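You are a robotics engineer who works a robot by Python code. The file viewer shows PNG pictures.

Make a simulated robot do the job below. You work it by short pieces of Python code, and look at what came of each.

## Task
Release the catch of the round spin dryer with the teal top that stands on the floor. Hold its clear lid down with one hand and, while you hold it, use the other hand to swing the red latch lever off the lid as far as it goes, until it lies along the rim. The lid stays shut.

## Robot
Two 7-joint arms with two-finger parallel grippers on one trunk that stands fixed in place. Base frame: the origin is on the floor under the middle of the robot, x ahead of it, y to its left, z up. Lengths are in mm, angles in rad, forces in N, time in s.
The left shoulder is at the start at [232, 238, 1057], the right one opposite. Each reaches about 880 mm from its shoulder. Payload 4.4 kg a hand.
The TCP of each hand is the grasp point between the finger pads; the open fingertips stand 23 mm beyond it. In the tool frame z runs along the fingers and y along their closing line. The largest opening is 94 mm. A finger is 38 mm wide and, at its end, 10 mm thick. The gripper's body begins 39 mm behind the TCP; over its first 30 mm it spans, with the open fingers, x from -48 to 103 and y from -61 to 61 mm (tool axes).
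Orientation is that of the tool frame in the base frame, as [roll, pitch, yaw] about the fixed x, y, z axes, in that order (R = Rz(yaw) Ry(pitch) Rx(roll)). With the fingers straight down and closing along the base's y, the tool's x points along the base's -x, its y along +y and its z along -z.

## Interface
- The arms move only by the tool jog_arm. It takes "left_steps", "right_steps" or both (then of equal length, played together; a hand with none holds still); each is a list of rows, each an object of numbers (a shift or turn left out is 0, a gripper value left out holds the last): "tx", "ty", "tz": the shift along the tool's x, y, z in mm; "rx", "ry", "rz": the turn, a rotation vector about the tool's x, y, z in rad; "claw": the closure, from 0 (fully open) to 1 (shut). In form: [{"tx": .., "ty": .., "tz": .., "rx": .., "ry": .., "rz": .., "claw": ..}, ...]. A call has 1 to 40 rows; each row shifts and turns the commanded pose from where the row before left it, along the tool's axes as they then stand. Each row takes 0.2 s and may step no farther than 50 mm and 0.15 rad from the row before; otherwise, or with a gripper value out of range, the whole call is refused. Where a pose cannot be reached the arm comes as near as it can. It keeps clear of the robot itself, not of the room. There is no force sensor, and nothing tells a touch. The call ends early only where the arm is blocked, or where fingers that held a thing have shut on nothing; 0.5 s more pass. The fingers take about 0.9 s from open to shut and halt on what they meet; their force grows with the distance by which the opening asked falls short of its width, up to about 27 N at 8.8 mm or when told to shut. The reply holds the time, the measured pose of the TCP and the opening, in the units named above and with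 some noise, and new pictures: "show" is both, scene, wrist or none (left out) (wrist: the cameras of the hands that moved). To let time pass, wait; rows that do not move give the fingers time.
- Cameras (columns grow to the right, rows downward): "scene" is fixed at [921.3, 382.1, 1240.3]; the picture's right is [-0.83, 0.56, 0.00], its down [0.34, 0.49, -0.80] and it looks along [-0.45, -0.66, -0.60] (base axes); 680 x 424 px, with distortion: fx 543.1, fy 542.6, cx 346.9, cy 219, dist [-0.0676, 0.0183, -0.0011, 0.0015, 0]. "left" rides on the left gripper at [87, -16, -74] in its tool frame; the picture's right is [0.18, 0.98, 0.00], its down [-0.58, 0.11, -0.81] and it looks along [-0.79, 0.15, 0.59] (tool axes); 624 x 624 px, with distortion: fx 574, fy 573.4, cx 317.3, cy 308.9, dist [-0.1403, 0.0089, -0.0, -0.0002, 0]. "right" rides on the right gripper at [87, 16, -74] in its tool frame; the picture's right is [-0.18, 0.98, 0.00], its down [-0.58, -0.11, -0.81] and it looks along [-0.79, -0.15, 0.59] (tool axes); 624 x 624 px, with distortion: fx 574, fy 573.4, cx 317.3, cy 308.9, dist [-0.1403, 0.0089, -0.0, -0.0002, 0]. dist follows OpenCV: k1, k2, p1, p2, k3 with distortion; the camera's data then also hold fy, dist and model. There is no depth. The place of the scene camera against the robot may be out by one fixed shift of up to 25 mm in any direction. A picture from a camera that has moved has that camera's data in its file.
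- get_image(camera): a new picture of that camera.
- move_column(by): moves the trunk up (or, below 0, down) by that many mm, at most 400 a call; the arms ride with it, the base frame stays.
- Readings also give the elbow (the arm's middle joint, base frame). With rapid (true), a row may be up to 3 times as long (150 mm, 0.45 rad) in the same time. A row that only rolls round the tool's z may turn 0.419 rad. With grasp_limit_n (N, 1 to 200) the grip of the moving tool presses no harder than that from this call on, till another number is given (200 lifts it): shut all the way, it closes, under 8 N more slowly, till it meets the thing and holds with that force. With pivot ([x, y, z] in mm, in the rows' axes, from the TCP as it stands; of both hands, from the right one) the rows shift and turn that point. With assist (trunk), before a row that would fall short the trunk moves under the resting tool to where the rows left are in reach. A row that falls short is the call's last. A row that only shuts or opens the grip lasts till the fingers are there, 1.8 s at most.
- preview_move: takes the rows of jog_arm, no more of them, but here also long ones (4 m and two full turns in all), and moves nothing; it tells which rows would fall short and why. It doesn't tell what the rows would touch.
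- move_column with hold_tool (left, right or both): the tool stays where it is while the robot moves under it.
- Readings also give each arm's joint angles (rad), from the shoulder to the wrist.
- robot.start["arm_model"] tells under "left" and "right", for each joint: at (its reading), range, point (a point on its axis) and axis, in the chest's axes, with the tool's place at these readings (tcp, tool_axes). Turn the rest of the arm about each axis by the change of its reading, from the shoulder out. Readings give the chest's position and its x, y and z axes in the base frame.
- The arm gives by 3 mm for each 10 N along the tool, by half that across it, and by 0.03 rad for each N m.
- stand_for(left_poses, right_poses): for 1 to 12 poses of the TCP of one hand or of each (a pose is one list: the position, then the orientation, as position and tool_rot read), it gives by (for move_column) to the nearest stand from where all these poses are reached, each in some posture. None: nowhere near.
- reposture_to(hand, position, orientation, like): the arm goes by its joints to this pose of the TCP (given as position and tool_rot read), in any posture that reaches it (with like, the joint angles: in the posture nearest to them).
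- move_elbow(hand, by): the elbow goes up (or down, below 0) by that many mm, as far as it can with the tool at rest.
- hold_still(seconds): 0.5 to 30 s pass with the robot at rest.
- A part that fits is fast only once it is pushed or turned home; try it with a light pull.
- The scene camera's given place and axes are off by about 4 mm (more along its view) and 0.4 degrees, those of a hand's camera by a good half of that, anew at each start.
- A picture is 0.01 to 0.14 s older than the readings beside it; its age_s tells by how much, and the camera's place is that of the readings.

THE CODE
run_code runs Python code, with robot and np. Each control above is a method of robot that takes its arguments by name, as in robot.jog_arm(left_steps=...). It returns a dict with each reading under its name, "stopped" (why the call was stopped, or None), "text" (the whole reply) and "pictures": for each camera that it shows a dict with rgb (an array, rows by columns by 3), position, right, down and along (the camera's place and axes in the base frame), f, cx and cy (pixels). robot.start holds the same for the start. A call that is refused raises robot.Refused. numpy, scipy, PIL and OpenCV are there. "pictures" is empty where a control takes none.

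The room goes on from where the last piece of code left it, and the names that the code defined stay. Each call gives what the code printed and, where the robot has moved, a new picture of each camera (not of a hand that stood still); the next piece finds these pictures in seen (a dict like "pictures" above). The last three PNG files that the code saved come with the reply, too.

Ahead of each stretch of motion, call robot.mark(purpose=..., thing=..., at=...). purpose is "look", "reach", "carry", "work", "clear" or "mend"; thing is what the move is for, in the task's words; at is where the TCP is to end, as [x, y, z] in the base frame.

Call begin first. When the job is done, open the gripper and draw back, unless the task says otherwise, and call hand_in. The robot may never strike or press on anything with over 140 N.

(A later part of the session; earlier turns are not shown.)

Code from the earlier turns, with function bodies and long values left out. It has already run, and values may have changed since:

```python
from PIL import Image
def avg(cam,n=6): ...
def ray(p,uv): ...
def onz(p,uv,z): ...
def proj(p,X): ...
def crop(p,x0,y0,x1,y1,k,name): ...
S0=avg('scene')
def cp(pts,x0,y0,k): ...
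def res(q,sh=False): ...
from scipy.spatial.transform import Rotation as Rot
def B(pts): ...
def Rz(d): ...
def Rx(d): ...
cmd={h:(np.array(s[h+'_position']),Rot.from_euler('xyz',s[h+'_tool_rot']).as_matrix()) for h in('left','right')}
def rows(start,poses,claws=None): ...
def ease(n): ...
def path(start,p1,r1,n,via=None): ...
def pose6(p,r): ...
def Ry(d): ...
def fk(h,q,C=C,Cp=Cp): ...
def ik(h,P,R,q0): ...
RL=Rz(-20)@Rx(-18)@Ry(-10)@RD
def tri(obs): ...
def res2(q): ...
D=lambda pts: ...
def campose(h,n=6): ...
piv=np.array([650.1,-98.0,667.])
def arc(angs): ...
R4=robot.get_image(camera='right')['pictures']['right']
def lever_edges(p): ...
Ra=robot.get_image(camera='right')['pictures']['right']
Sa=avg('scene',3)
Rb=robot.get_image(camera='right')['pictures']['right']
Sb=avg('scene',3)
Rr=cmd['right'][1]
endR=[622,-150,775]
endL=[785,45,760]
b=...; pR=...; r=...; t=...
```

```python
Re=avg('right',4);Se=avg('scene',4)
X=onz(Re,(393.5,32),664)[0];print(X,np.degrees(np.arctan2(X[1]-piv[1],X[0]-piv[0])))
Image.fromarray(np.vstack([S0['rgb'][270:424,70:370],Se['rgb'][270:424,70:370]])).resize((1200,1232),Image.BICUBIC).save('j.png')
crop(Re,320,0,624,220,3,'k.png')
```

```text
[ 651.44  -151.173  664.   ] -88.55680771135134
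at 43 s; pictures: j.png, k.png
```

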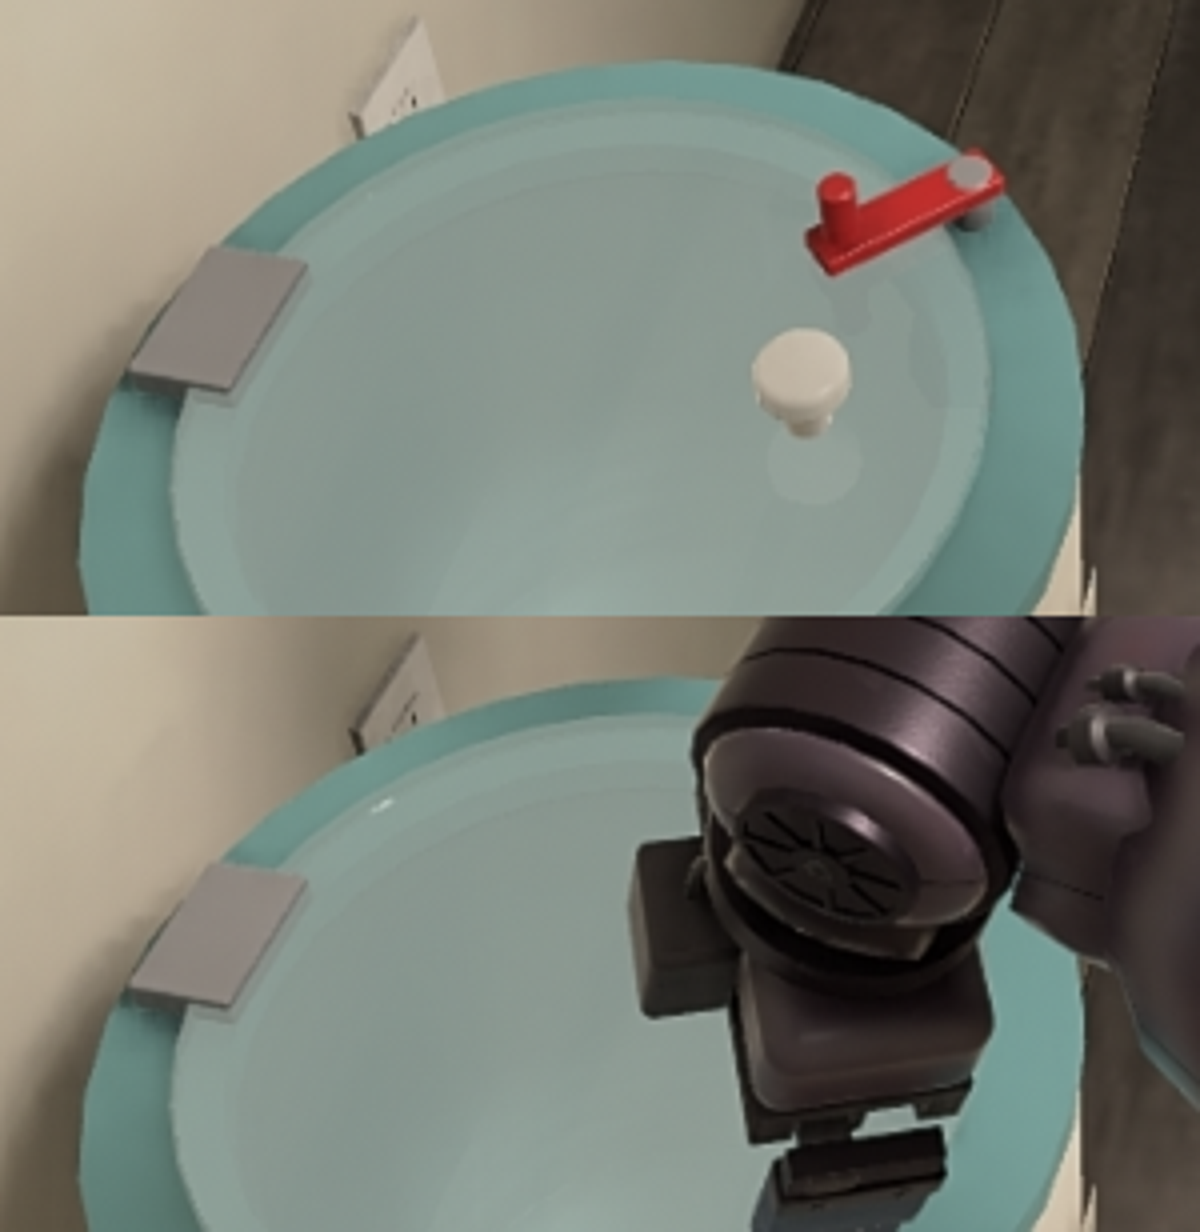

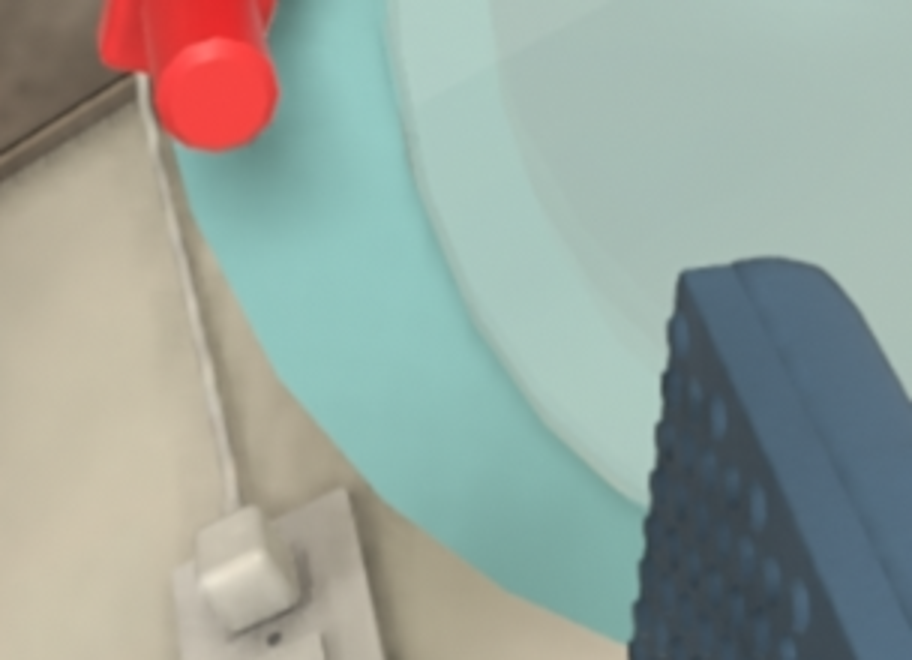

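Request:
hand_in()

```text
Handed in.
```

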